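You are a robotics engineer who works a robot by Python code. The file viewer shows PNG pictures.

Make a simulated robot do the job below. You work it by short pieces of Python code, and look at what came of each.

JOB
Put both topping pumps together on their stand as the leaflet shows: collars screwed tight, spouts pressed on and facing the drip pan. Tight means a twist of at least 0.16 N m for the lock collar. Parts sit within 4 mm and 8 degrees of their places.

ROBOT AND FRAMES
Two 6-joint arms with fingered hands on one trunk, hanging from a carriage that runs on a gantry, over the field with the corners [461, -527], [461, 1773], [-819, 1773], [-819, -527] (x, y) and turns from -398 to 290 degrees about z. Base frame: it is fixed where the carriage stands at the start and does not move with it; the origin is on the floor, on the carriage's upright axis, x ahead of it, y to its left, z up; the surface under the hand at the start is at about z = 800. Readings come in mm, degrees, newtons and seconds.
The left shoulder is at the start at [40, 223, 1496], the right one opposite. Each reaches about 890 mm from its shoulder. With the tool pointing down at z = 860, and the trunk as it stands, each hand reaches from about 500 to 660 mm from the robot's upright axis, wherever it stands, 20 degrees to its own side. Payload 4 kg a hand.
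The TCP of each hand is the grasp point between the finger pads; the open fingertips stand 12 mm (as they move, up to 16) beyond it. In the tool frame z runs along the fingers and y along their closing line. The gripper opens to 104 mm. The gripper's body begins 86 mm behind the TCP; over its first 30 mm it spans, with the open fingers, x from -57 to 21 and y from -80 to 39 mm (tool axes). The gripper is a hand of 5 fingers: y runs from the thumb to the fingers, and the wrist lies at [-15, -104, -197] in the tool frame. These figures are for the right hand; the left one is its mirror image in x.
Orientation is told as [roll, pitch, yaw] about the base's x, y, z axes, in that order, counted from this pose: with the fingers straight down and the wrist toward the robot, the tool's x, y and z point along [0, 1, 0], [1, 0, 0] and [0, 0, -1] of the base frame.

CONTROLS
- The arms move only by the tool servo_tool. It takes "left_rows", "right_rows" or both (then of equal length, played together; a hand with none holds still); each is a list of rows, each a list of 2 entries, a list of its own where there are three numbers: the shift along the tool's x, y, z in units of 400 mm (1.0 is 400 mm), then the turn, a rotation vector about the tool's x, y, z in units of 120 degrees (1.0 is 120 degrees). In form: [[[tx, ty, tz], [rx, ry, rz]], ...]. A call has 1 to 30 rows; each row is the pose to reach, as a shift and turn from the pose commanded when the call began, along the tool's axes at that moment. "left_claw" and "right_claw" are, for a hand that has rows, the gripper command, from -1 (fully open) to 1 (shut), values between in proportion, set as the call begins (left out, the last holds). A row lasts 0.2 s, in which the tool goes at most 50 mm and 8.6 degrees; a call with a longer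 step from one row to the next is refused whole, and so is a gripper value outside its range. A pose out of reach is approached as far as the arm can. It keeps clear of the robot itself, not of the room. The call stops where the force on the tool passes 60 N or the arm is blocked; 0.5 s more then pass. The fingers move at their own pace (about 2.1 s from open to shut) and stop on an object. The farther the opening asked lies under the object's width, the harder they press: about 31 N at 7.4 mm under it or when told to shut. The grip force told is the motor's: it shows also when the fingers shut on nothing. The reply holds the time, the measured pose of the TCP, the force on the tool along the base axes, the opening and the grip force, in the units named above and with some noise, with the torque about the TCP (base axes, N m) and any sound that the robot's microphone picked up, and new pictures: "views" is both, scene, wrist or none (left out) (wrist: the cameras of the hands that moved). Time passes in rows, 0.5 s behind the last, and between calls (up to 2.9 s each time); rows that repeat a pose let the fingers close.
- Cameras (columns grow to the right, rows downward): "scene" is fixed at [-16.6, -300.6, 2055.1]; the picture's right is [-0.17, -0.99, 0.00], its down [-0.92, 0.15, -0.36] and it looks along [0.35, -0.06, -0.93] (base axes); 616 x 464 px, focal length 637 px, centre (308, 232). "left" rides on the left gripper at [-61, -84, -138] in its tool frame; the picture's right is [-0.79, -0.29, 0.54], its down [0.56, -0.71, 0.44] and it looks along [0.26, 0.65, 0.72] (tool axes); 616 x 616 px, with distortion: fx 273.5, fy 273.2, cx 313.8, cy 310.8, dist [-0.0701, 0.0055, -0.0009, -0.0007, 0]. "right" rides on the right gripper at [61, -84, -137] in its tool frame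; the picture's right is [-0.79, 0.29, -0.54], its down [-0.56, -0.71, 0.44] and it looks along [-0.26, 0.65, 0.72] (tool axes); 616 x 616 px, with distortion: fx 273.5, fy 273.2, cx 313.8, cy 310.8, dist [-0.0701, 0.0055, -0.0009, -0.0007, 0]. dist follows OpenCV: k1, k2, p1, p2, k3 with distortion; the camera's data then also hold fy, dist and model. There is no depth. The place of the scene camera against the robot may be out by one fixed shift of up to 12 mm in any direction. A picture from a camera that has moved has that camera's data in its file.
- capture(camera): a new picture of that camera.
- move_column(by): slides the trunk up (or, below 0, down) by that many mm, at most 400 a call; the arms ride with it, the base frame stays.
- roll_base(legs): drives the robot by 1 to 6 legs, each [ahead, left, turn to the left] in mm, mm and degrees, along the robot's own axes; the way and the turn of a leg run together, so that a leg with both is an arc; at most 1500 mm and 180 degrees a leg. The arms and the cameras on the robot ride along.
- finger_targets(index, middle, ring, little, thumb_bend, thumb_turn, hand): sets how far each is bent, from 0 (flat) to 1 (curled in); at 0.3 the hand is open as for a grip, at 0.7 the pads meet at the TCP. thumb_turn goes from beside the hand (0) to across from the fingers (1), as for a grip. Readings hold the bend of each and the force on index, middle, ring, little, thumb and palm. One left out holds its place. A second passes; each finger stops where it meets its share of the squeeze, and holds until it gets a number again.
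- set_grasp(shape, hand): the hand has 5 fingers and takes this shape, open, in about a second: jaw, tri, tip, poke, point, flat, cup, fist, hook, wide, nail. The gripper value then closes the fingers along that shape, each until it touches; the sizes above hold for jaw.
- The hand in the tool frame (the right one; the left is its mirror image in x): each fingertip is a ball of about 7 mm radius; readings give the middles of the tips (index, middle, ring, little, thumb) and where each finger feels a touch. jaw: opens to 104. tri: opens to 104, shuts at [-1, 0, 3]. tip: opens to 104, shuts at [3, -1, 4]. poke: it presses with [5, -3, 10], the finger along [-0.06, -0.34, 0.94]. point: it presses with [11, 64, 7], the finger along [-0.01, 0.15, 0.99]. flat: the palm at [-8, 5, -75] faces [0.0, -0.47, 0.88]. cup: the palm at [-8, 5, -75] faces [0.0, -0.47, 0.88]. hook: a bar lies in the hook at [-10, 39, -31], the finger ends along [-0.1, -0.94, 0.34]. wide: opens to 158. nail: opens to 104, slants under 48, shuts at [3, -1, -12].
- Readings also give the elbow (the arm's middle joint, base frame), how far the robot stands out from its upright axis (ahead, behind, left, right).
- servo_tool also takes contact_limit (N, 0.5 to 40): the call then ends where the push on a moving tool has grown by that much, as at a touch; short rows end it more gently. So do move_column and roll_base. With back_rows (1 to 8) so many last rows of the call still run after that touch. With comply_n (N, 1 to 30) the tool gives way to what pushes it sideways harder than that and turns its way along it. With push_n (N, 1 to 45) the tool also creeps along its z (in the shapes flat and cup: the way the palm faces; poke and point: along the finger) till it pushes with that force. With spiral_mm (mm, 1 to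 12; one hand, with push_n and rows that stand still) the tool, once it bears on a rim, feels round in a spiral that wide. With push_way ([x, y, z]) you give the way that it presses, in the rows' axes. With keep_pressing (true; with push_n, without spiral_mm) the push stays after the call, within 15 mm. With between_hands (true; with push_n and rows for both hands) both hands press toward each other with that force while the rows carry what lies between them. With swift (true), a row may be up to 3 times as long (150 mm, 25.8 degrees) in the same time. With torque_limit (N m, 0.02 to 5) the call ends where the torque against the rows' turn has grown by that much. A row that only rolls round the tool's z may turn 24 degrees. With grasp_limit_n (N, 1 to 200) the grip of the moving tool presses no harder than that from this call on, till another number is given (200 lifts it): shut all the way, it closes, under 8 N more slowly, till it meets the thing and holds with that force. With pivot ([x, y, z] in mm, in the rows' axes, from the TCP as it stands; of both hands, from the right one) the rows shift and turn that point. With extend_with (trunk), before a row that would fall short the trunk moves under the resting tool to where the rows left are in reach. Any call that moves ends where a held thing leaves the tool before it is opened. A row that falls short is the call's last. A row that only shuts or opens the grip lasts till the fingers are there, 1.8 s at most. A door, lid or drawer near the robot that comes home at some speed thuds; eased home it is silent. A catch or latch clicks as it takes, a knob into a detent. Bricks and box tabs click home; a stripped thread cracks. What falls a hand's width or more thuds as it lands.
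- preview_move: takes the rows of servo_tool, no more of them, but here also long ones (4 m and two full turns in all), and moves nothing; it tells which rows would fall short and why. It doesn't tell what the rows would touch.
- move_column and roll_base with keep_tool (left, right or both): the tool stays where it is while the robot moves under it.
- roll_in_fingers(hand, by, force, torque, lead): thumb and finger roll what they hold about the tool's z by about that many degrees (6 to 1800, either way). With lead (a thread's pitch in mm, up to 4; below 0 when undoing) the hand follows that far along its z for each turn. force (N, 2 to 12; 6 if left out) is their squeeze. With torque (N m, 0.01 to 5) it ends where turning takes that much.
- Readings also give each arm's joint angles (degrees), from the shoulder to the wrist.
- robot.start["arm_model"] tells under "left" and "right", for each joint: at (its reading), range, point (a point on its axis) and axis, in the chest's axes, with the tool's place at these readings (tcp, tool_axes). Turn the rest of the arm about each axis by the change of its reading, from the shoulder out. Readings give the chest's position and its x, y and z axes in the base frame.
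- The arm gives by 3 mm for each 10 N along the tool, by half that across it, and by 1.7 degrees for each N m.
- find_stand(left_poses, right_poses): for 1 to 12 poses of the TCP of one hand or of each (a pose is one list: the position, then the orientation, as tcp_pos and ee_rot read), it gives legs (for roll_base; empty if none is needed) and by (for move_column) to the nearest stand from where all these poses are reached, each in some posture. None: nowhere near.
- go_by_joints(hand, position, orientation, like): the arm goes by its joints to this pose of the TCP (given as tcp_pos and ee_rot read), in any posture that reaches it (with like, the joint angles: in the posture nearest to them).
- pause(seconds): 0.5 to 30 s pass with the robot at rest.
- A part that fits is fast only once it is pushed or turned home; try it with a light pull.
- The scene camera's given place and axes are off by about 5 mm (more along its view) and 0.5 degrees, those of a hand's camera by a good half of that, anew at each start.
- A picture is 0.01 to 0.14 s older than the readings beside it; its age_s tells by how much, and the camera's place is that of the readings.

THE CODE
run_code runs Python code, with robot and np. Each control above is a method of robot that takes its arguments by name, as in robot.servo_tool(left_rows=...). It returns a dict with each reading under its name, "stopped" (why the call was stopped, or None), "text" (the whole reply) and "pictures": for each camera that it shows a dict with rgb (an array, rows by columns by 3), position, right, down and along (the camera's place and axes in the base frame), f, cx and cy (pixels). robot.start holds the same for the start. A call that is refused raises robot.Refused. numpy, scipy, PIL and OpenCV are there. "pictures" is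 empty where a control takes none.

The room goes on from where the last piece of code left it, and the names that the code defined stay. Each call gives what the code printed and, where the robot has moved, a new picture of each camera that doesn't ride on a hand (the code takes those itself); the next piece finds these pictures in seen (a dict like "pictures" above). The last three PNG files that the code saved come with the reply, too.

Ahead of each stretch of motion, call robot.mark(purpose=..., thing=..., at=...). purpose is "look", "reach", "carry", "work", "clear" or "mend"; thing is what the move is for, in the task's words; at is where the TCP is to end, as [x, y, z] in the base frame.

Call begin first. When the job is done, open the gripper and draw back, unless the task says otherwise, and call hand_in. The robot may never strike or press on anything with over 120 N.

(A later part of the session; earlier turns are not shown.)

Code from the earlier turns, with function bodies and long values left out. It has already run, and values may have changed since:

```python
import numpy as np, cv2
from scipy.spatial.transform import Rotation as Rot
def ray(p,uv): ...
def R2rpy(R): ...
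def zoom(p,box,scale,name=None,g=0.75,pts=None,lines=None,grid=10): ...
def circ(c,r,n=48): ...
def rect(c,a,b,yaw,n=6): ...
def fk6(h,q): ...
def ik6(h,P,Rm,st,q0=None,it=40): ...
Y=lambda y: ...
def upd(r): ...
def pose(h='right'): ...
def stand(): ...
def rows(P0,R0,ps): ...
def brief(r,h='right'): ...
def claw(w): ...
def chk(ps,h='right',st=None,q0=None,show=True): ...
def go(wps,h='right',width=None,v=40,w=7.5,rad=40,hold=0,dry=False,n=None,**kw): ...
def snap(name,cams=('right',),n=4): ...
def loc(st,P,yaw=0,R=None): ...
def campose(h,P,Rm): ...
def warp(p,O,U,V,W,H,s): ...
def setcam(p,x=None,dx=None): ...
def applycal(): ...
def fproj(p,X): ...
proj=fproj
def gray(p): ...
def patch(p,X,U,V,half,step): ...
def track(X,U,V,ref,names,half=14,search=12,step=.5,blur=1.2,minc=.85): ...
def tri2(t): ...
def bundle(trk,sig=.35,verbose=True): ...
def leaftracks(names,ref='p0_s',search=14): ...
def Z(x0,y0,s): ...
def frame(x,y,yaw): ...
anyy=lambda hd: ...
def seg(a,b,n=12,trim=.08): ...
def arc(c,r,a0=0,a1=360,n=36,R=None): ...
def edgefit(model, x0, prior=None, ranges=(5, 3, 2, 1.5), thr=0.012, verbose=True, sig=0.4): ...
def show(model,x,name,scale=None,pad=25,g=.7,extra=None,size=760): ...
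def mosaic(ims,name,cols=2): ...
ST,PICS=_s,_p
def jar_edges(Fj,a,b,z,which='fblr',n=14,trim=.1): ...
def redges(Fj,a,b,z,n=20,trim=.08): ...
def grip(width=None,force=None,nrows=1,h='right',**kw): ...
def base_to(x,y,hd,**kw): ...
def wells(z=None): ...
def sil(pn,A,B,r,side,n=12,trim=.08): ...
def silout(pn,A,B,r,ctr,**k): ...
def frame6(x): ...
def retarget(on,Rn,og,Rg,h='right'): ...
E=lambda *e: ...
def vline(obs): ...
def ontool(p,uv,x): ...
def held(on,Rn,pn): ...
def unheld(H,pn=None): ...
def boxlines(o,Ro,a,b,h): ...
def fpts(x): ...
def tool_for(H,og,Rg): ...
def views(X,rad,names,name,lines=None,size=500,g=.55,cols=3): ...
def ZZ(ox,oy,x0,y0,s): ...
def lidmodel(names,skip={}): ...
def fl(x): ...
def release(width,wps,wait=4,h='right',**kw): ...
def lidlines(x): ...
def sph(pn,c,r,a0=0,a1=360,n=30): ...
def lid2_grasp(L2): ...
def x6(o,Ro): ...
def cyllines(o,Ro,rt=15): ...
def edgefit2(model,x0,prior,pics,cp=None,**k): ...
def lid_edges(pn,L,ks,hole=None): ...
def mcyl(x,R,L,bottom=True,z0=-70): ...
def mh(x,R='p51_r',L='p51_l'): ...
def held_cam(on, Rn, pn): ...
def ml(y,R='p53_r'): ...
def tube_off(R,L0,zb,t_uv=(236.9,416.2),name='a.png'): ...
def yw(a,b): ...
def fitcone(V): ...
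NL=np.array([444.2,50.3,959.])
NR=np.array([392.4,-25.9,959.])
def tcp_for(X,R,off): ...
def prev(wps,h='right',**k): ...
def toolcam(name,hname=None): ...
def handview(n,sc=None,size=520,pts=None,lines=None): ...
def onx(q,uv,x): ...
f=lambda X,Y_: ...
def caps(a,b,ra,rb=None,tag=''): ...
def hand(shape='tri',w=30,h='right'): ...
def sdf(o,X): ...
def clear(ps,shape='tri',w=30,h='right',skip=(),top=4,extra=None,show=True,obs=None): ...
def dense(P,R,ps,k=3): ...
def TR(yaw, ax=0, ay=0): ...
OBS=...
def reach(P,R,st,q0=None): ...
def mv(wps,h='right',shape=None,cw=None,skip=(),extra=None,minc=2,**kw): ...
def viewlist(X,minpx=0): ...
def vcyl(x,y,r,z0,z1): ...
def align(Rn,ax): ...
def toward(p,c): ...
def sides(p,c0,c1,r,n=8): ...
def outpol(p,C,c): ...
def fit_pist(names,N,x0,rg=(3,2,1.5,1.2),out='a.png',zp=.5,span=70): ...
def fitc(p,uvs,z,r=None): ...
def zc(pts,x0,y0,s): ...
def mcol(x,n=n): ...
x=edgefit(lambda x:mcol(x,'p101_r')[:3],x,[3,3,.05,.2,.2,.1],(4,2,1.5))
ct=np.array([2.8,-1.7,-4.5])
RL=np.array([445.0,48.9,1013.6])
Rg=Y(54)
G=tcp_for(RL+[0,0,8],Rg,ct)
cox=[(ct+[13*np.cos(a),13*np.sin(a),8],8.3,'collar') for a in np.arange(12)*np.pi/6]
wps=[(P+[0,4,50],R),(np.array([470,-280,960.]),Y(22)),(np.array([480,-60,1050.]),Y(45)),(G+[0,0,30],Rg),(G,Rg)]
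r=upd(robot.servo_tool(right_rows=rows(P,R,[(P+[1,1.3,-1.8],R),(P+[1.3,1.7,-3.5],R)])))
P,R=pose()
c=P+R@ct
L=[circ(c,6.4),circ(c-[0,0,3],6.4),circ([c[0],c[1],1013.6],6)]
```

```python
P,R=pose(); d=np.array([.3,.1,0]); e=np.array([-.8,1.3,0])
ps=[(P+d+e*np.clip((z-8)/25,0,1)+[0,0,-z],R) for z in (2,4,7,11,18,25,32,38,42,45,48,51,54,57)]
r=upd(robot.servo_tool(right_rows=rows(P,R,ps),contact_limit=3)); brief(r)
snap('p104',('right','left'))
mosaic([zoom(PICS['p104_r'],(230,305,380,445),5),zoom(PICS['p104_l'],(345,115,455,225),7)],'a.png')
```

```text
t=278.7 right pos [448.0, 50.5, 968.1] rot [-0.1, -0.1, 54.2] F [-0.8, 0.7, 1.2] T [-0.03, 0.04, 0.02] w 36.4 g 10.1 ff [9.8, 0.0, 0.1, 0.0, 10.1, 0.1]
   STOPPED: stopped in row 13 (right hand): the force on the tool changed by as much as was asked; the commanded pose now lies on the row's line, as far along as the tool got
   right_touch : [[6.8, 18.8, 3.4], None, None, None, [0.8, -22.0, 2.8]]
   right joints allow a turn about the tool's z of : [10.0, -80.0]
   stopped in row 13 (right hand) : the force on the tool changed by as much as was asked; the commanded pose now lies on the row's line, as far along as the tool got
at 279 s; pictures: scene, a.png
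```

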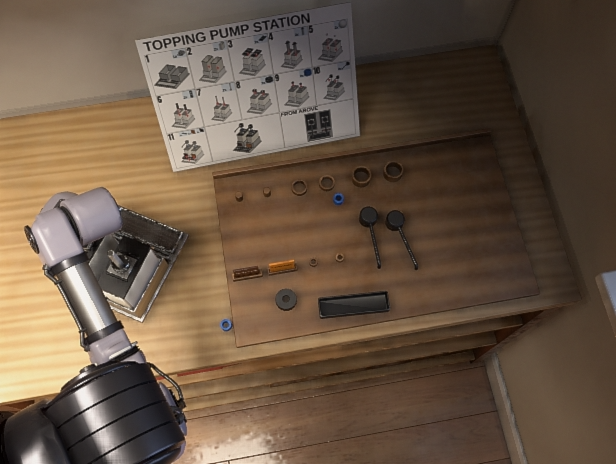

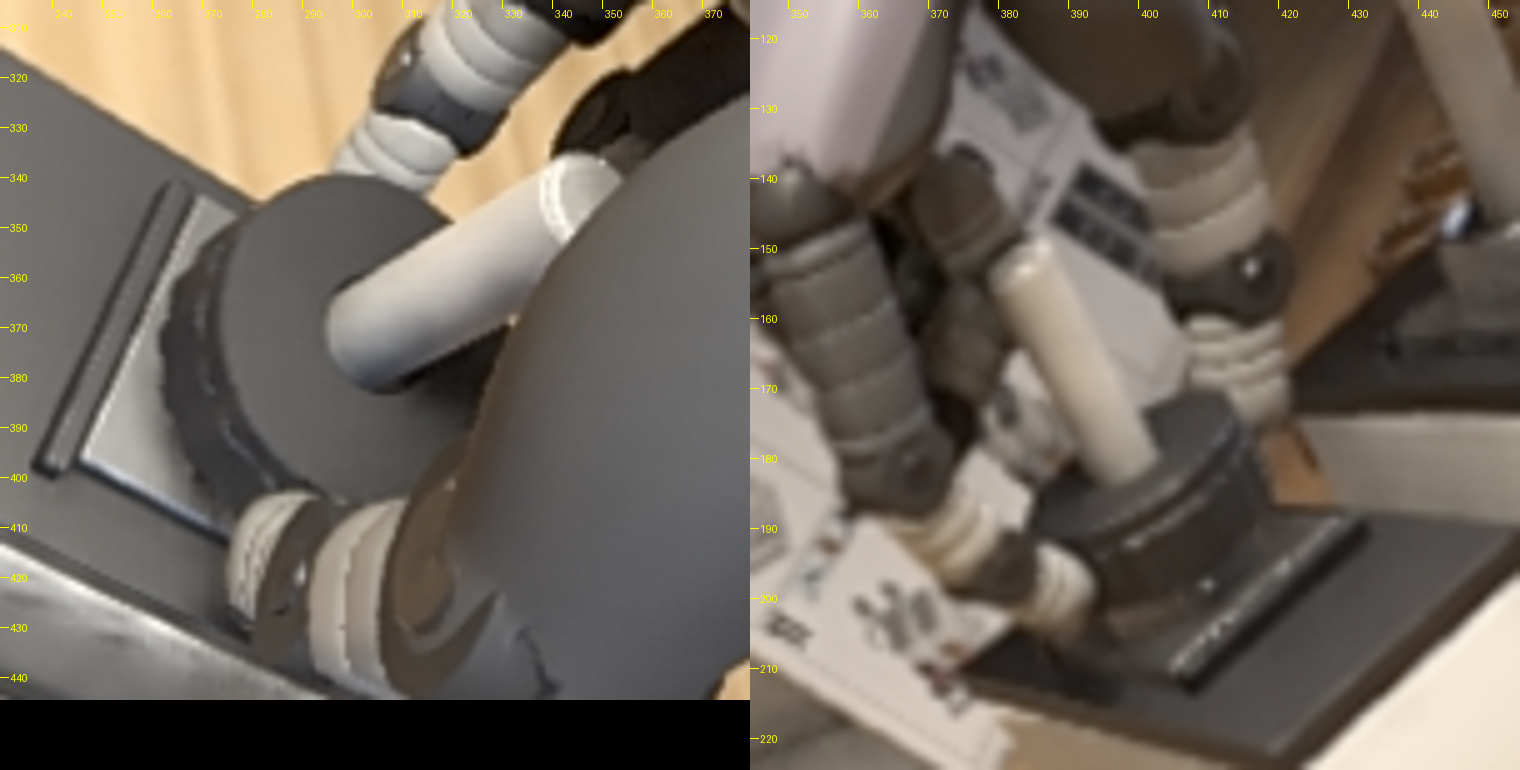

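```python
p=PICS['p60_r']
def oncyl(p,uv,c,r):
    v=ray(p,uv); o=p['position']; a=v[0]**2+v[1]**2; d=o[:2]-np.array(c[:2]); b=d@v[:2]; t=(-b-np.sqrt(b*b-a*(d@d-r*r)))/a; return o+t*v
for uv in [(5,22),(5,37.7),(5,51.2),(5,64.2),(5,85),(30,33.5),(30,47),(30,60.3)]:
    X=oncyl(p,uv,NR,15.5); print(uv,X,np.degrees(np.arctan2(X[1]-NR[1],X[0]-NR[0])).round())
```

```text
(5, 22) [396.8 -40.8 957.5] -73.0
(5, 37.7) [396.1 -41.  954.2] -76.0
(5, 51.2) [395.5 -41.1 951.2] -79.0
(5, 64.2) [394.8 -41.2 948.1] -81.0
(5, 85) [393.7 -41.3 942.9] -85.0
code163:3: RuntimeWarning: invalid value encountered in sqrt
  v=ray(p,uv); o=p['position']; a=v[0]**2+v[1]**2; d=o[:2]-np.array(c[:2]); b=d@v[:2]; t=(-b-np.sqrt(b*b-a*(d@d-r*r)))/a; return o+t*v
(30, 33.5) [nan nan nan] nan
(30, 47) [404.6 -35.4 948.8] -38.0
(30, 60.3) [403.4 -36.8 946.1] -45.0
at 279 s; pictures: none, as the robot has not moved
```

```python
P,R=pose()
robot.mark(purpose='work',thing='first lock collar',at=[float(P[0]),float(P[1]),958.])
r=upd(robot.roll_in_fingers(hand='right',by=360,force=8,torque=0.2,lead=3)); brief(r); print(r['text'][:600])
snap('p105',('right','left'))
mosaic([zoom(PICS['p105_r'],(230,305,380,445),5),zoom(PICS['p105_l'],(345,115,455,225),7)],'a.png')
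```

```text
t=343.4 right pos [442.7, 46.8, 964.3] rot [0.4, 0.2, 83.9] F [0.3, 0.0, 0.7] T [0.02, 0.03, 0.04] w 47.0 g 0.1 ff [0.0, 0.8, 0.0, 0.0, 0.1, 0.0]
   left_mean force : [0.1, 0.13, -0.09]
   right_mean force : [0.69, 0.04, 0.08]
   right_touch : [None, [-3.1, 0.9, -40.5], None, None, None]
   fingers rolled : 360.0
   strokes : 8
time: 343.4
left_tcp_pos: [389.1, 329.7, 1007.8]
left_ee_rot: [0.1, -15.0, -46.0]
left_contact_force: [0.1, 0.4, 0.0]
left_mean force: [0.1, 0.13, -0.09]
left_wrist_torque: [0.0, -0.03, 0.0]
left_gripper_width: 103.6
left_gripper_force: 0.0
left_shape: jaw
left_bend: [0.3, 0.3, 0.3, 0.3, 0.3, 0.98]
left_finger forces: [0.0, 0.0, 0.0, 0.1, 0.0, 0.1]
left_fingertips: [[-10.6, 58.5, 2.3], [9.9, 59.1, 3.9], [31.0, 58.6, -0.5], [55.8, 55.1, -18.4], [-0.1, -58.9, 2.4]]
left_joint angles: [14.9, -3.9, 0.0, 96.6, 42.3, -86.0, -58.8]
left_elbow: [12.5, 300.0, 1127.5]
right_tcp_pos: [442.7, 46.8, 964.3]
at 343 s; pictures: scene, a.png
```

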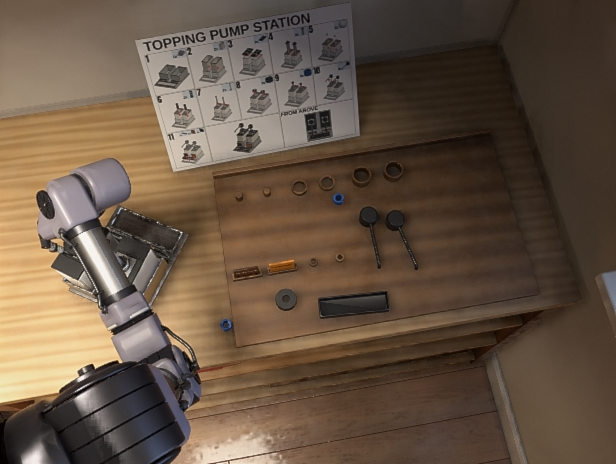

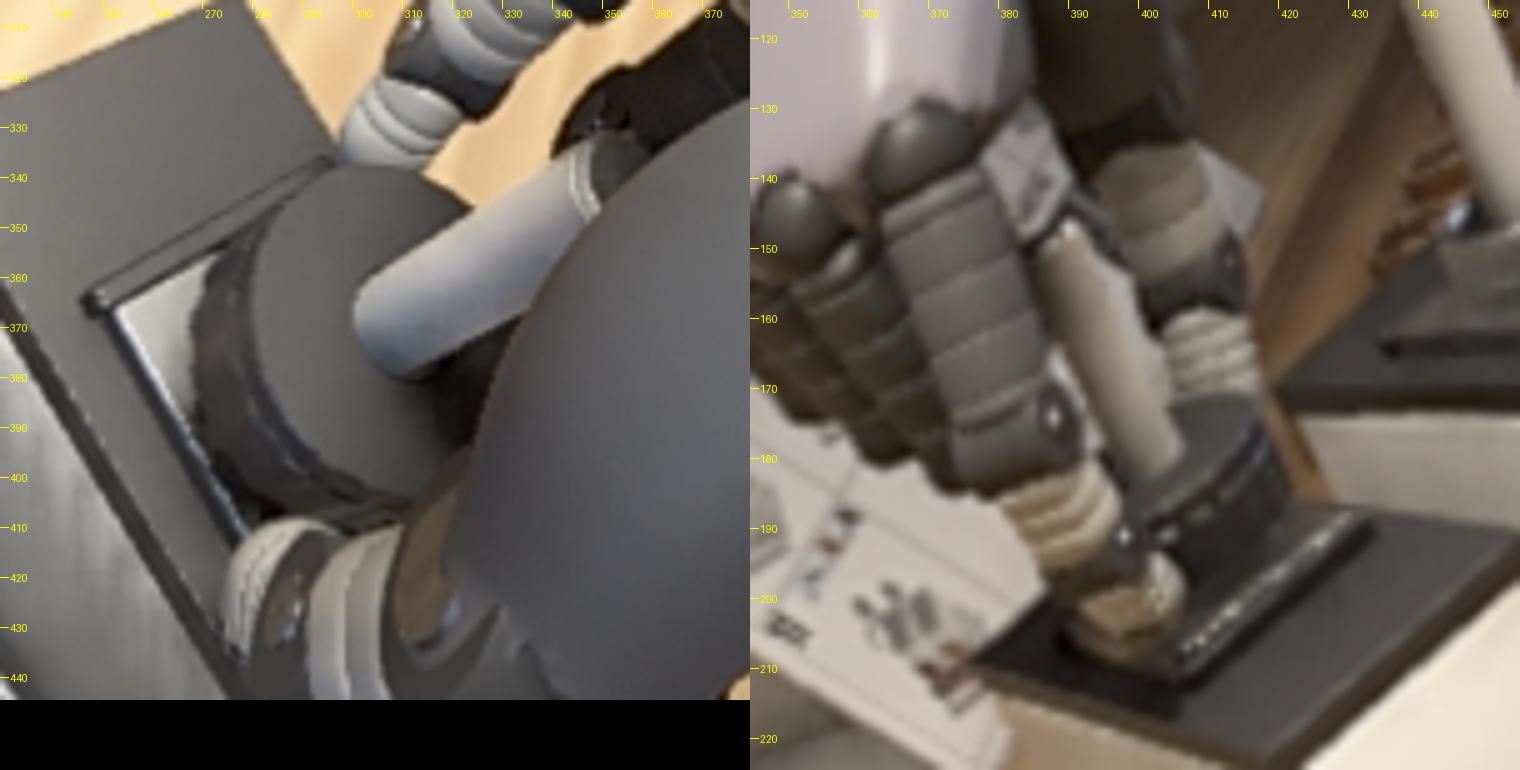

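```python
print(r['text'][r['text'].find('right_tcp_pos'):])
mosaic([zoom(PICS['p104_l'],(370,140,440,225),10,g=.55),zoom(PICS['p105_l'],(370,140,440,225),10,g=.55)],'a.png')
mosaic([zoom(PICS['p104_r'],(230,320,360,445),6,g=.6),zoom(PICS['p105_r'],(230,320,360,445),6,g=.6)],'b.png')
```

```text
right_tcp_pos: [442.7, 46.8, 964.3]
right_ee_rot: [0.4, 0.2, 83.9]
right_contact_force: [0.3, 0.0, 0.7]
right_mean force: [0.69, 0.04, 0.08]
right_wrist_torque: [0.02, 0.03, 0.04]
right_gripper_width: 47.0
right_gripper_force: 0.1
right_shape: tip
right_bend: [0.51, 1.0, 1.0, 1.0, 0.53, 1.0]
right_finger forces: [0.0, 0.8, 0.0, 0.0, 0.1, 0.0]
right_fingertips: [[8.4, 31.0, 4.3], [-10.9, -2.2, -58.3], [-27.0, -4.3, -66.1], [-42.1, -7.3, -70.3], [-1.0, -29.5, 3.6]]
right_touch: [-, [-3.1, 0.9, -40.5], -, -, -]
right_joint angles: [10.5, 1.9, 0.0, 98.9, 34.7, -91.1, -57.5]
right_elbow: [133.3, -114.8, 1120.9]
trunk travel left (down, up): [-705.0, 95.0]
robot x, y, heading: [-67.4, 59.7, 19.7]
stands out: [601.0, 94.0, 294.0, 334.0]
chest position: [-67.6, 59.9, 1452.8]
chest axes: [[0.9403, 0.3404, 0.0001], [-0.3404, 0.9403, 0.0], [-0.0001, 0.0, 1.0]]
fingers rolled: 360.0
strokes: 8
at 343 s; pictures: a.png, b.png
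```

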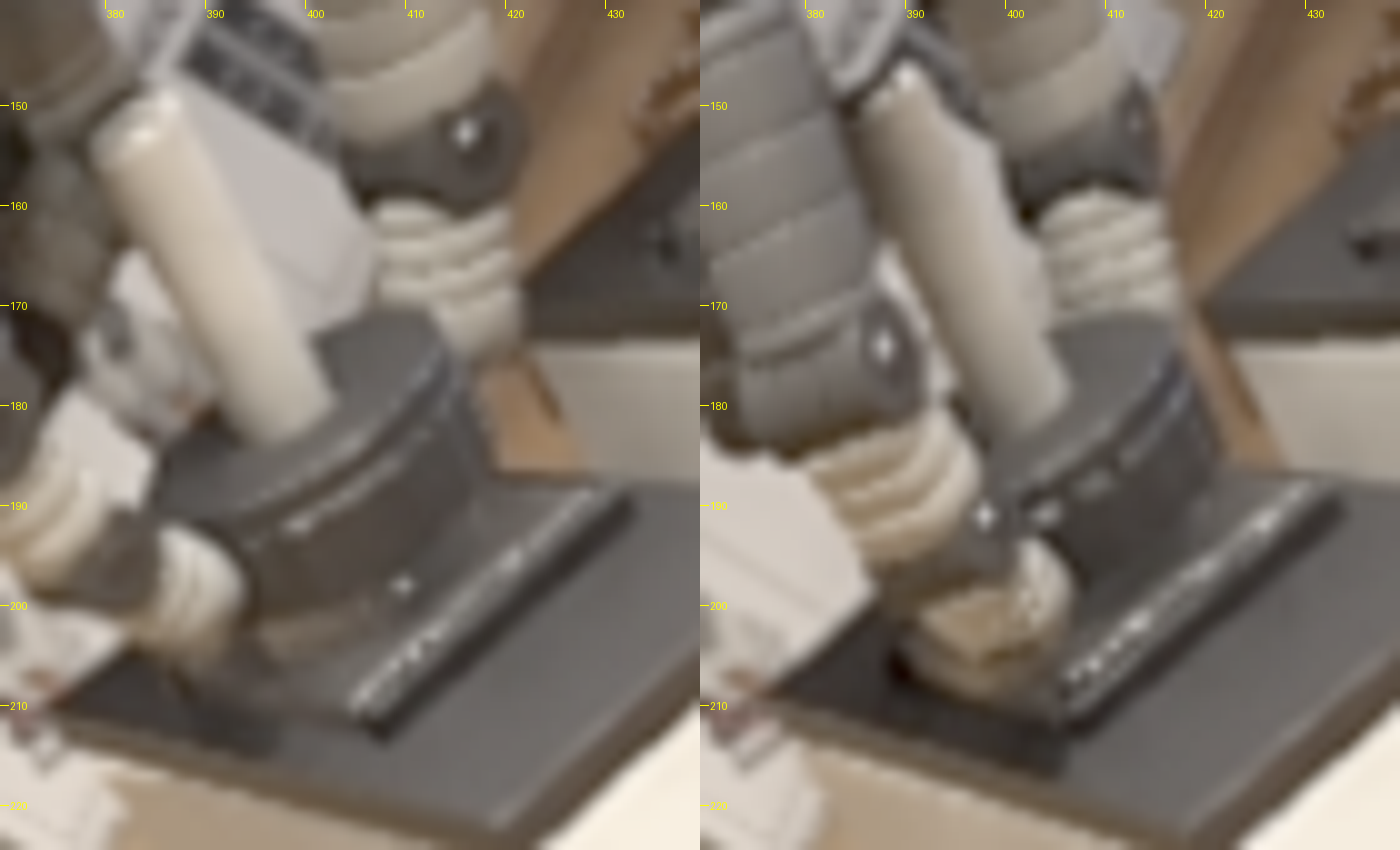

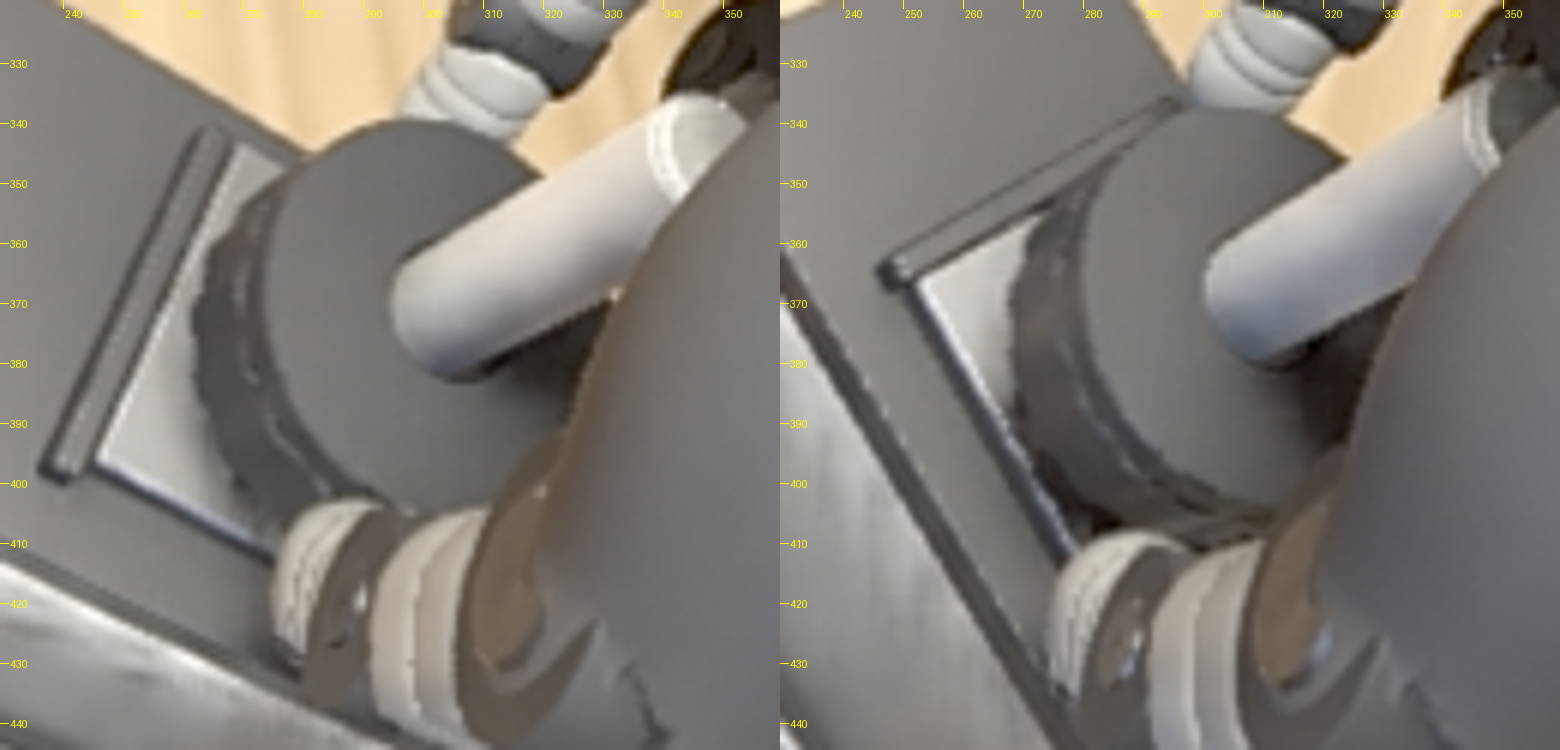

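```python
def ringpts(x,r,dz,a0,a1,n=20):
    Rm=Rot.from_euler('xy',x[3:5],degrees=True).as_matrix(); return arc(np.array(x[:3])+Rm@[0,0,dz],r,a0,a1,n,Rm)
for tag in ('p104','p105'):
    pr,pl=PICS[tag+'_r'],PICS[tag+'_l']; ar=toward(pr,NL); al=toward(pl,NL)
    def m(x):
        return [(tag+'_r',ringpts(x,20.6,0,ar-125,ar+45,30),0),(tag+'_r',ringpts(x,21.2,-15.8,ar-60,ar+25,14),0),(tag+'_l',ringpts(x,20.6,0,al+15,al+140,24),0)]
    x0=[445,50,972.5,0,0] if tag=='p104' else [441.5,50,970,0,0]
    x=edgefit(m,x0,[4,4,3,4,4],(4,3,2,1.5))
    fl=rect([NL[0],NL[1],944.7],40.3,40.3,-33.1,12); ld=rect([NL[0],NL[1],939.7],110,58,-33.1,20)
    show(m,x,tag+'.png',extra=[fl,ld,seg(NL,NL+[0,0,55],20)],pad=45)
```

```text
fit [445.05  50.02 972.34  -0.68  -1.29] sd [0.09 0.08 0.18 0.5  0.42] n 64 med 0.26 inl 0.86
fit [443.92  47.81 968.95  -1.77  -1.48] sd [0.09 0.1  0.18 0.46 0.47] n 64 med 0.33 inl 0.81
at 343 s; pictures: p104.png, p105.png
```

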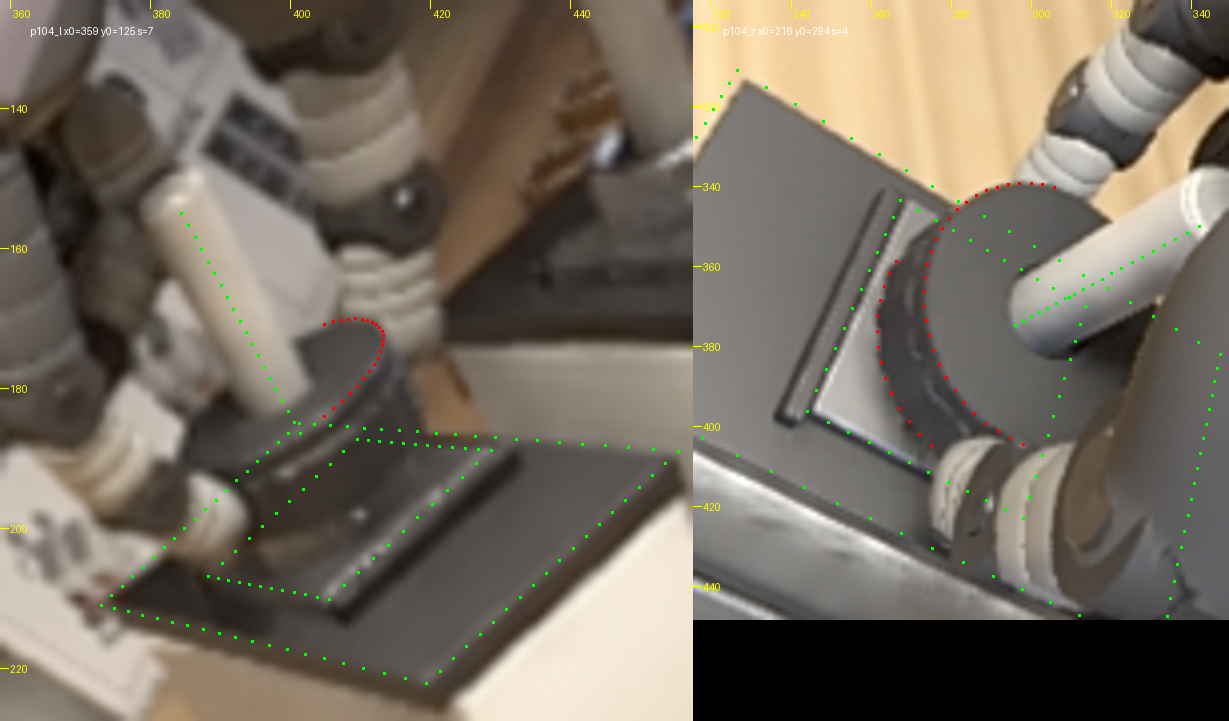

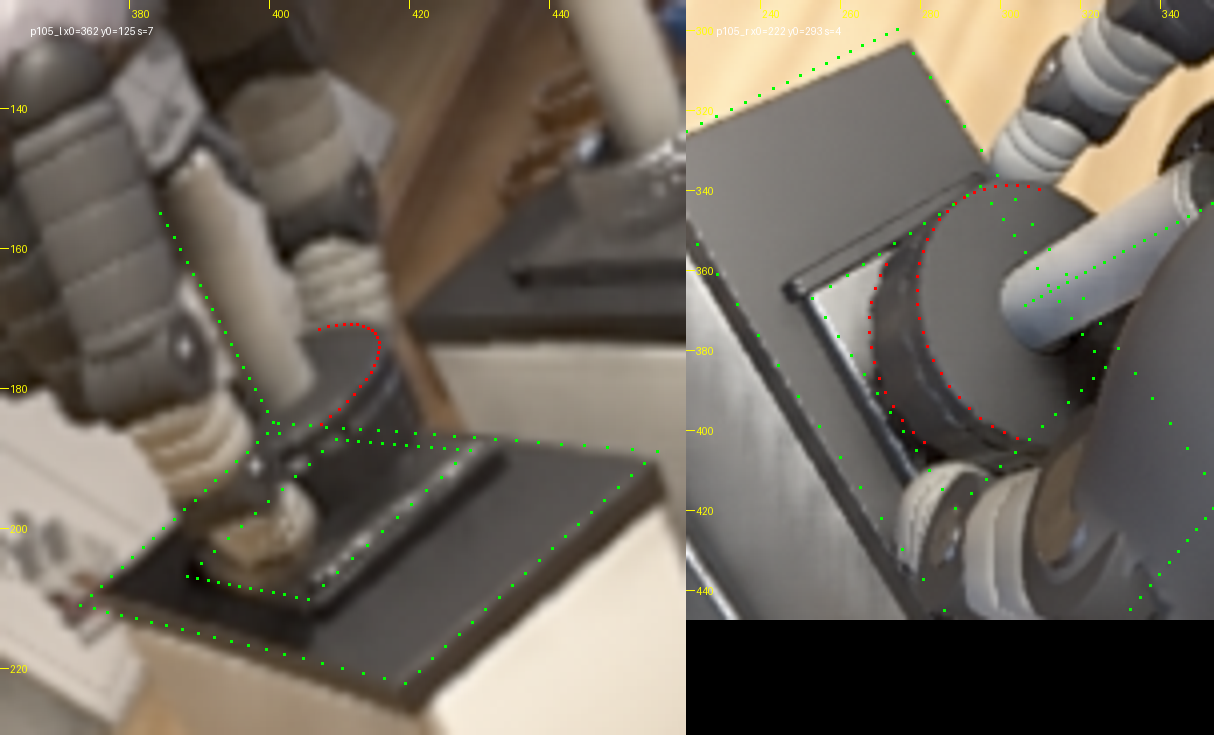

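```python
def yawrange(N,st,z=962,y0=60):
    out=[]
    q0,e,m,_=ik6('right',tcp_for([N[0],N[1],z],Y(y0),[4.3,-1,0]),Y(y0),st,np.array([5,0,100,15,-75,-30.]))
    for sg in(-1,1):
        q=q0.copy(); y=y0
        while abs(y-y0)<200:
            yn=y+sg*5; q,e,m,_=ik6('right',tcp_for([N[0],N[1],z],Y(yn),[4.3,-1,0]),Y(yn),st,q)
            if e>.5 or m<6 or q[1]<-8.5 or abs(q[4])<12: break
            y=yn
        out.append(y)
    return out
st=stand()
for dx,dy,hd in [(0,0,20),(0,0,30),(0,0,40),(0,50,20),(0,90,20),(-22,90,20),(0,50,30),(0,90,30),(30,90,30),(0,130,20),(-30,0,35),(0,0,50)]:
    s=(st[0]+dx,st[1]+dy,st[2],hd); print((dx,dy,hd),yawrange(NL,s),yawrange(NR,s))
P,R=pose(); cc=np.array([444.0,48.6,P[2]])
for y in (30,40,44,120,130,140,150):
    ps=[(tcp_for(cc,Y(a),[4.3,-1,0]),Y(a)) for a in np.linspace(84,y,12)[1:]]
    print(y,robot.preview_move(right_rows=rows(P,R,ps))['text'][:150].split('\n')[0], clear(ps,'tip',50,skip=('rodL','neckL'),show=False)[:2])
```

```text
(0, 0, 20) [45, 120] [20, 115]
(0, 0, 30) [10, 130] [-15, 135]
(0, 0, 40) [-70, 145] [-70, 160]
(0, 50, 20) [20, 120] [-10, 120]
(0, 90, 20) [-5, 120] [-45, 125]
(-22, 90, 20) [-10, 120] [-90, 125]
(0, 50, 30) [-25, 130] [-80, 140]
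(0, 90, 30) [-80, 135] [-80, 145]
(30, 90, 30) [-45, 135] [-80, 150]
(0, 130, 20) [-35, 120] [-90, 130]
(-30, 0, 35) [-45, 135] [-75, 145]
(0, 0, 50) [-55, 165] [60, 60]
30 every row is in reach [(13.1, 'jarL', 'indextip', 0), (27.5, 'rodR', 'thumb', 5)]
40 every row is in reach [(13.1, 'jarL', 'indextip', 0), (27.4, 'rodR', 'thumb', 7)]
44 every row is in reach [(13.1, 'jarL', 'indextip', 0), (27.4, 'rodR', 'thumb', 8)]
120 every row is in reach [(13.1, 'jarL', 'indextip', 0), (35.0, 'jarR', 'thumbtip', 0)]
130 every row is in reach [(13.1, 'jarL', 'indextip', 0), (35.2, 'jarR', 'thumbtip', 0)]
140 right hand would fall short: row 11 (row 11: joint 5 at its end (1 is at the shoulder); short by 1.0 mm and 5.0 degrees; another posture of the arm re [(13.1, 'jarL', 'indextip', 0), (35.5, 'jarR', 'thumbtip', 0)]
150 right hand would fall short: row 10, 11 (row 10: joint 5 at its end (1 is at the shoulder); short by 2.0 mm and 8.0 degrees; another posture of the ar [(13.1, 'jarL', 'indextip', 0), (35.8, 'jarR', 'thumbtip', 0)]
at 343 s; pictures: scene
```

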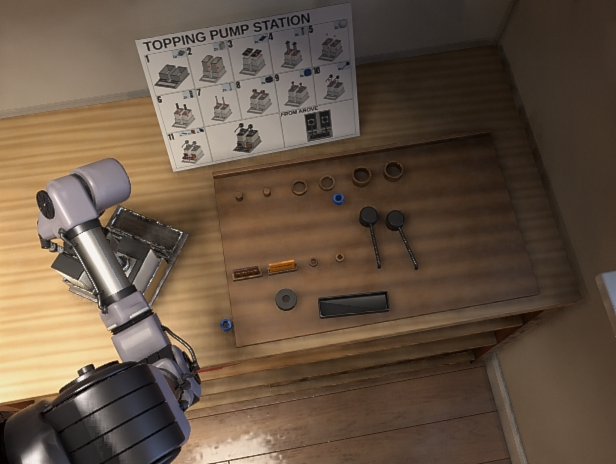

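```python
T2={'col1':(tcp_for([309.7,-313.4,820.5],Y(25),[4.4,0,3.7]),Y(25)),'col1 y0':(tcp_for([309.7,-313.4,820.5],Y(0),[4.4,0,3.7]),Y(0)),'col1up':(np.array([350,-200,1030.]),Y(40)),
'ring1':(np.array([282,-186,814.]),Y(10)),'ring2':(np.array([509,-458,825.]),Y(0)),'ring2 -20':(np.array([509,-458,825.]),Y(-20)),
'head1':(np.array([455,-513,832.]),Y(-55)),'head2':(np.array([437,-563,832.]),Y(-45)),'spL':(np.array([444,50,1040.]),Y(92)),'spR':(np.array([392,-26,1040.]),Y(92)),'RL':(np.array([444,50,1030.]),Y(50)),'RR':(np.array([392,-26,1030.]),Y(50))}
for hd in (20,30,40):
    print('heading',hd)
    for n,(P_,R_) in T2.items(): print('   ',n,reach(P_,R_,(st[0],st[1],st[2],hd),np.array([-15,30,80,0,-30,20.])))
pl=PICS['p105_l']
for dh in (0,10,20):
    Rz=Rot.from_euler('z',dh,degrees=True).as_matrix(); c0=np.array([st[0],st[1],0]); q=dict(pl); q['position']=Rz@(pl['position']-c0)+c0
    for k in('right','down','along'): q[k]=Rz@np.array(pl[k])
    print(dh,q['position'],proj(q,np.array([NL,NR,[500,-50,820]])).round())
```

```text
heading 20
    col1 (array([-40.,  39.,  94.,  41., -16.,  -5.]), 0.0, 26)
    col1 y0 (array([-40.,  31.,  91.,  -8., -20.,  54.]), 0.0, 26)
    col1up (array([-55.,  75., 127.,   5., -27.,  54.]), 21.6, 11)
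    ring1 (array([-36.,  11.,  99.,  -5., -28.,  24.]), 0.0, 30)
    ring2 (array([  5.,  42.,  44.,  67., -27., -27.]), 0.0, 24)
    ring2 -20 (array([  2.,  37.,  48.,  27., -24.,  26.]), 0.0, 28)
    head1 (array([ -5.,  38.,  52.,   3., -38.,  80.]), 0.0, 32)
    head2 (array([ -7.,  42.,  45.,  15., -25.,  62.]), 0.0, 25)
    spL (array([  16.,    3.,  107.,   39., -105.,  -56.]), 0.0, 10)
    spR (array([  2.,  20., 121.,  55., -99., -49.]), 0.0, 16)
    RL (array([  6.,  -8., 114.,  11., -88., -29.]), 0.0, 15)
    RR (array([ -7.,   7., 128.,  23., -86., -22.]), 0.0, 16)
heading 30
    col1 (array([-51.,  38.,  81., -18.,   5.,  60.]), 11.2, 15)
    col1 y0 (array([-52.,  39.,  82., -59., -12., 122.]), 0.0, 14)
    col1up (array([-62.,  61., 124., -20., -27.,  71.]), 81.4, 4)
    ring1 (array([-45.,  16.,  96., -26., -20.,  57.]), 0.0, 21)
    ring2 (array([-14.,  50.,  49.,  84., -18., -23.]), 0.0, 29)
    ring2 -20 (array([-16.,  44.,  52.,  26., -17.,  46.]), 0.0, 32)
    head1 (array([-24.,  45.,  56.,   8., -34.,  96.]), 0.0, 36)
    head2 (array([-25.,  46.,  45.,  15., -17.,  82.]), 0.0, 25)
    spL (array([  5.,  22., 116.,  53., -93., -43.]), 0.0, 22)
    spR (array([-16.,  48., 128.,  68., -70., -36.]), 0.0, 16)
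    RL (array([ -3.,   9., 123.,  19., -83., -13.]), 0.0, 21)
    RR (array([-23.,  29., 134.,  27., -70.,   1.]), 0.0, 10)
heading 40
    col1 (array([-64.,  51.,  95., 112.,  15., -50.]), 0.0, 2)
    col1 y0 (array([-61.,  41.,  78., -83., -18., 160.]), 0.0, 5)
    col1up (array([-66.,  56., 127., -57., -39., 105.]), 258.3, 0)
    ring1 (array([-54.,  22.,  90., -57., -18., 103.]), 0.0, 12)
    ring2 (array([-21.,  45.,  22., -18.,  25.,  84.]), 0.0, 2)
    ring2 -20 (array([-31.,  46.,  46.,   8.,  -4.,  80.]), 0.0, 26)
    head1 (array([-40.,  47.,  55.,   8., -27., 115.]), 0.0, 26)
    head2 (array([-37.,  45.,  38.,   4.,  -6., 108.]), 0.0, 18)
    spL (array([-14.,  50., 124.,  66., -65., -29.]), 0.0, 20)
    spR (array([-47.,  84., 130.,  60., -25., -11.]), 27.4, 14)
    RL (array([-19.,  30., 129.,  24., -69.,  10.]), 0.0, 15)
    RR (array([-54.,  65., 134.,   6., -38.,  52.]), 14.6, 10)
0 [ 261.7  369.9 1116.4] [[403. 189.]
 [455. 143.]
 [424. 229.]]
10 [ 202.8  422.3 1116.4] [[427. 151.]
 [481. 108.]
 [450. 193.]]
20 [ 135.8  463.8 1116.4] [[455. 116.]
 [513.  75.]
 [481. 160.]]
at 343 s; pictures: none, as the robot has not moved
```

```python
PV=np.array([4.3,-1.,0])
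def turnrows(deg,dz,step,wait=0,shift=(0,0),ease=True):
    n=int(np.ceil(abs(deg)/step+(1 if ease else 0))); wt=np.ones(n)
    if ease and n>2: wt[0]=.5; wt[-1]=.5
    t=np.cumsum(wt)/wt.sum()
    return [[[0,0,0],[0,0,0]]]*wait+[[[shift[0]*s/400,shift[1]*s/400,dz*s/400],[0,0,deg*s/120]] for s in t]
P,R=pose(); cc=np.array([444.5,49.5,964.6]); yaw=R2rpy(R)[2]
sh=R.T@(cc-(P+R@PV)); print(sh,yaw)
rws=turnrows(-(128-yaw),sh[2],14,shift=sh[:2])
print(robot.preview_move(right_rows=rws,pivot=list(PV))['text'][:300] if False else '')
robot.mark(purpose='work',thing='first lock collar',at=[444.5,49.5,958.])
r=upd(robot.servo_tool(right_rows=rws,pivot=list(PV),right_claw=claw(52))); brief(r)
snap('p106',('right','left'))
def collar(tag,N,z,show_=None,left=True):
    pr=PICS[tag+'_r']; P,R=pr['tcp']; ar=toward(pr,N); 
    def m(x):
        x=np.r_[x,0,0]
        return [(tag+'_r',ringpts(x,20.6,0,ar-125,ar+45,30),0),(tag+'_r',ringpts(x,21.2,-15.8,ar-60,ar+25,14),0)]
    x=edgefit(m,[N[0],N[1],z],[4,4,.05],(5,3,2,1.5),verbose=False)
    print('collar',x,'in tool',R.T@(x-P))
    if show_: show(m,x,show_,pad=45,size=600)
    return x
x=collar('p106',cc,969,'a.png')
zoom(PICS['p106_l'],(345,115,455,225),7,'b.png')
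```

```text
[-5.8  3.9 -0.3] 83.9

Traceback (most recent call last):
  File "code169", line 12, in <module>
    r=upd(robot.servo_tool(right_rows=rws,pivot=list(PV),right_claw=claw(52))); brief(r)
          ~~~~~~~~~~~~~~~~^^^^^^^^^^^^^^^^^^^^^^^^^^^^^^^^^^^^^^^^^^^^^^^^^^^
Refused: row 2 steps farther than a row can; nothing moved
at 343 s; pictures: scene
```

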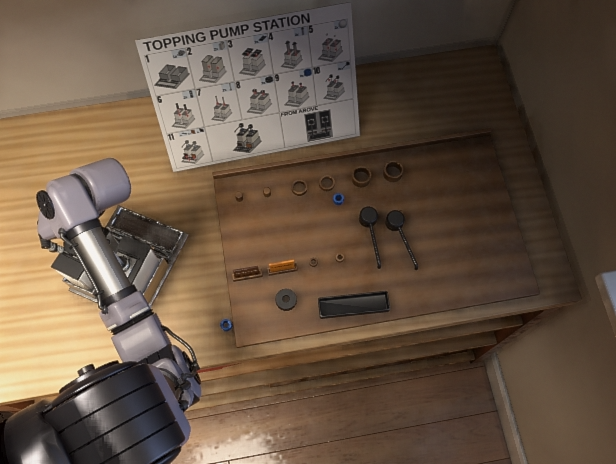

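```python
rws=turnrows(-(128-yaw),sh[2],8.4,shift=sh[:2])
for i,w_ in enumerate(rws):
    f=min(1,(i+1)/3); w_[0][0]=sh[0]*f/400; w_[0][1]=sh[1]*f/400
r=upd(robot.servo_tool(right_rows=rws,pivot=list(PV),right_claw=claw(52))); brief(r)
snap('p106',('right','left'))
def collar(tag,N,z,show_=None,left=True):
    pr=PICS[tag+'_r']; P,R=pr['tcp']; ar=toward(pr,N); 
    def m(x):
        x=np.r_[x,0,0]
        return [(tag+'_r',ringpts(x,20.6,0,ar-125,ar+45,30),0),(tag+'_r',ringpts(x,21.2,-15.8,ar-60,ar+25,14),0)]
    x=edgefit(m,[N[0],N[1],z],[4,4,.05],(5,3,2,1.5),verbose=False)
    print('collar',x,'in tool',R.T@(x-P))
    if show_: show(m,x,show_,pad=45,size=600)
    return x
x=collar('p106',cc,969,'a.png')
zoom(PICS['p106_l'],(345,115,455,225),7,'b.png')
```

```text
t=345.2 right pos [446.4, 54.2, 965.3] rot [0.4, -0.2, 128.1] F [0.3, -0.5, 0.6] T [0.02, 0.02, 0.0] w 50.8 g 0.1 ff [0.0, 0.1, 0.1, 0.1, 0.1, 0.1]
   right joints allow a turn about the tool's z of : [90.0, 0.0]
collar [443.8  48.6 969. ] in tool [ 5.5 -2.8 -3.7]
at 345 s; pictures: scene, a.png, b.png
```

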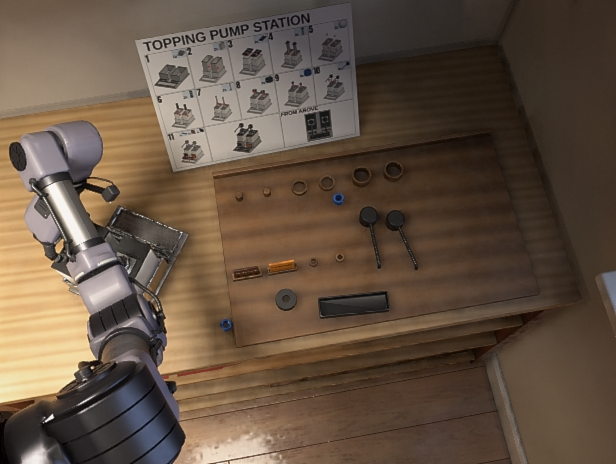

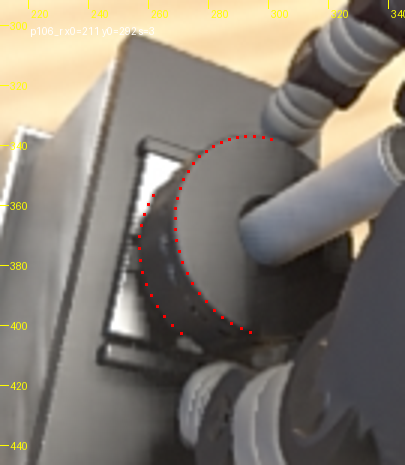

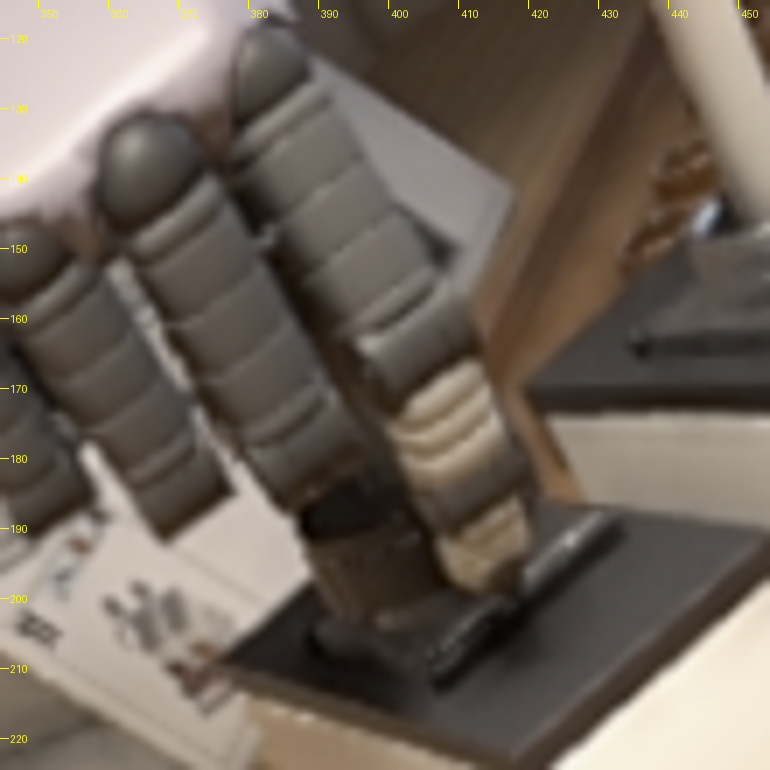

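```python
PV=np.array([4.,-1.3,0])
def stroke(deg,force=9,tl=.1,shift=(0,0),step=15,dz=0.):
    def mk(step,dzz):
        rw=turnrows(deg,dzz,step,wait=3)
        for w_ in rw: w_[0]=[shift[0]/400,shift[1]/400,w_[0][2]]
        return rw
    try: r=robot.servo_tool(right_rows=mk(step,dz),pivot=list(PV),right_claw=1.0,grasp_limit_n=force,torque_limit=tl)
    except robot.Refused as e:
        print('refused',e); r=robot.servo_tool(right_rows=mk(8.4,deg/120),pivot=list(PV),right_claw=1.0,grasp_limit_n=force,torque_limit=tl)
    upd(r); brief(r); return r
r=stroke(94,shift=(1.3,-1.3))
snap('p107',('right','left'))
x=collar('p107',cc,968.2,'a.png')
zoom(PICS['p107_l'],(345,115,455,225),7,'b.png')
```

```text
t=347.8 right pos [448.7, 44.3, 963.8] rot [0.1, 0.2, 34.3] F [-0.5, 0.1, 1.2] T [-0.01, -0.01, 0.06] w 34.4 g 9.2 ff [8.2, 0.0, 0.1, 0.0, 8.6, 0.0]
   right_touch : [[7.0, 19.5, 4.0], None, None, None, [-0.3, -22.3, 2.8]]
   right joints allow a turn about the tool's z of : [0.0, -100.0]
collar [445.6  47.9 968.2] in tool [ 4.7 -0.5 -4.4]
at 348 s; pictures: scene, a.png, b.png
```

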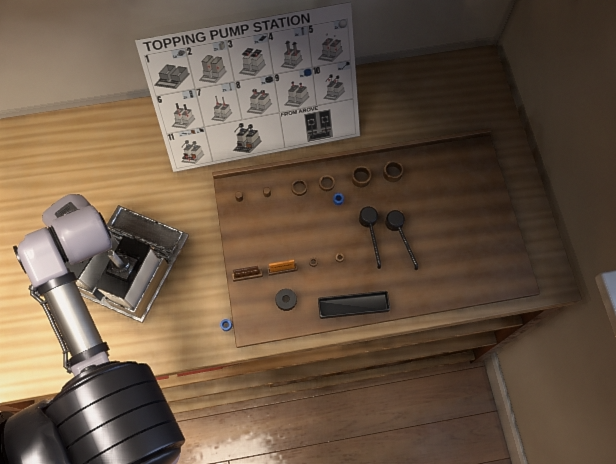

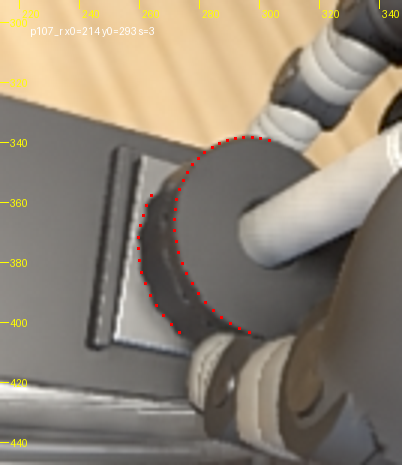

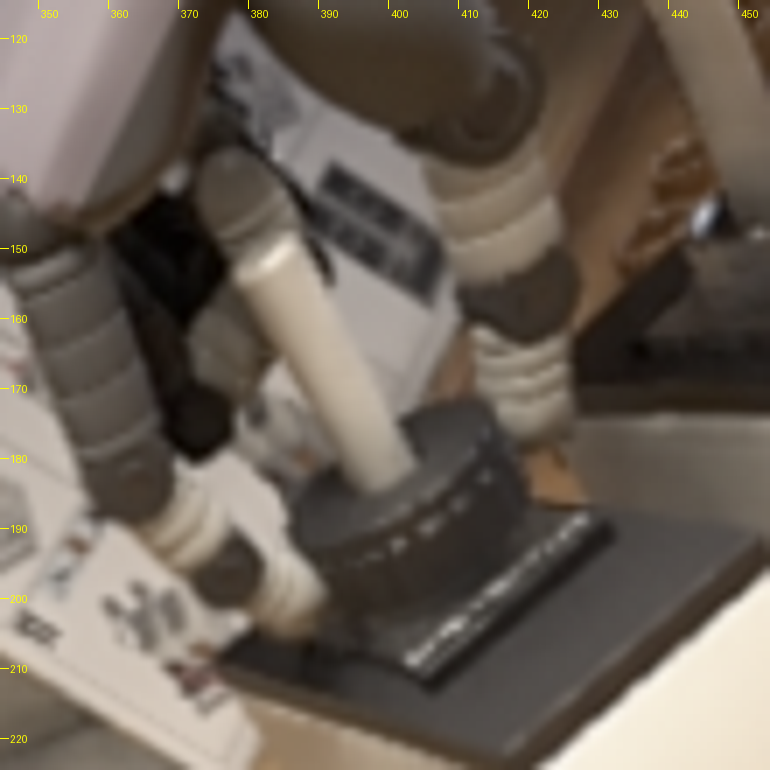

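```python
def back(deg,dz,cen=None,step=18,width=52):
    P,R=pose(); sh=np.zeros(3)
    if cen is not None: sh=R.T@np.r_[cen,0]
    rw=turnrows(-deg,0,step,wait=2)
    for w_ in rw: w_[0]=[sh[0]/400,sh[1]/400,dz/400]
    rw[0][0]=[0,0,0]
    r=upd(robot.servo_tool(right_rows=rw,pivot=list(PV),right_claw=claw(width))); return r
def collar2(tag,x0,name=None):
    pr,pl=PICS[tag+'_r'],PICS[tag+'_l']; ar=toward(pr,x0); al=toward(pl,x0); P,R=pr['tcp']
    def m(x):
        x=np.r_[x,0,0]
        return [(tag+'_r',ringpts(x,20.6,0,ar-125,ar+45,30),0),(tag+'_r',ringpts(x,21.2,-15.8,ar-60,ar+25,14),0),(tag+'_l',ringpts(x,20.6,0,al-140,al+140,40),0)]
    x=edgefit(m,x0,[4,4,3],(3.5,2.5,1.5),verbose=False); print('   collar',x,'in tool',R.T@(x-P))
    if name: show(m,x,name,pad=30,size=600)
    return x
x=collar2('p107',np.array([445.6,47.9,968.2]))
k=108
for i in range(3):
    P,R=pose(); dz=float(np.clip(P[2]-(x[2]-4.6),0,1.6))
    back(94,dz,cen=[-.6,1.3] if i==0 else None)
    r=stroke(94)
    snap('p%d'%k,('right','left')); P,R=pose(); c=P+R@PV
    x=collar2('p%d'%k,np.array([c[0],c[1],x[2]-.8]),'a.png'); k+=1
    if r['stopped'] or np.linalg.norm(r['right_contact_force'])>6: break
```

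```text
collar [445.2  47.8 968.8] in tool [ 4.9 -0.9 -5. ]
t=354.5 right pos [447.2, 46.6, 965.1] rot [0.3, 0.5, 34.2] F [0.6, 0.6, -0.9] T [0.0, -0.02, 0.03] w 35.8 g 8.5 ff [8.3, 0.0, 0.0, 0.1, 8.0, 0.0]
   right_touch : [[7.5, 18.9, 3.6], None, None, None, [-0.1, -23.5, 2.4]]
   right joints allow a turn about the tool's z of : [0.0, -100.0]
   collar [442.9  48.8 968.5] in tool [ 4.3 -2.3 -3.3]
t=361.3 right pos [447.7, 45.9, 961.6] rot [0.3, 0.5, 34.2] F [0.4, 0.7, -0.3] T [0.06, -0.02, 0.02] w 36.0 g 8.9 ff [8.2, 0.0, 0.1, 0.0, 7.8, 0.0]
   right_touch : [[7.2, 18.0, 4.2], None, None, None, [0.2, -23.8, 2.7]]
   right joints allow a turn about the tool's z of : [0.0, -100.0]
   collar [445.1  46.  966.2] in tool [ 1.6 -2.2 -4.6]
t=367.6 right pos [447.8, 46.5, 963.9] rot [0.1, 0.5, 34.3] F [-0.8, -0.2, 0.5] T [0.01, -0.02, 0.04] w 34.5 g 9.6 ff [8.0, 0.0, 0.0, 0.0, 8.1, 0.1]
   right_touch : [[7.4, 19.6, 3.9], None, None, None, [-0.7, -23.0, 2.6]]
   right joints allow a turn about the tool's z of : [0.0, -100.0]
   collar [446.1  46.5 964.9] in tool [ 1.  -1.4 -1. ]
at 368 s; pictures: scene, a.png
```

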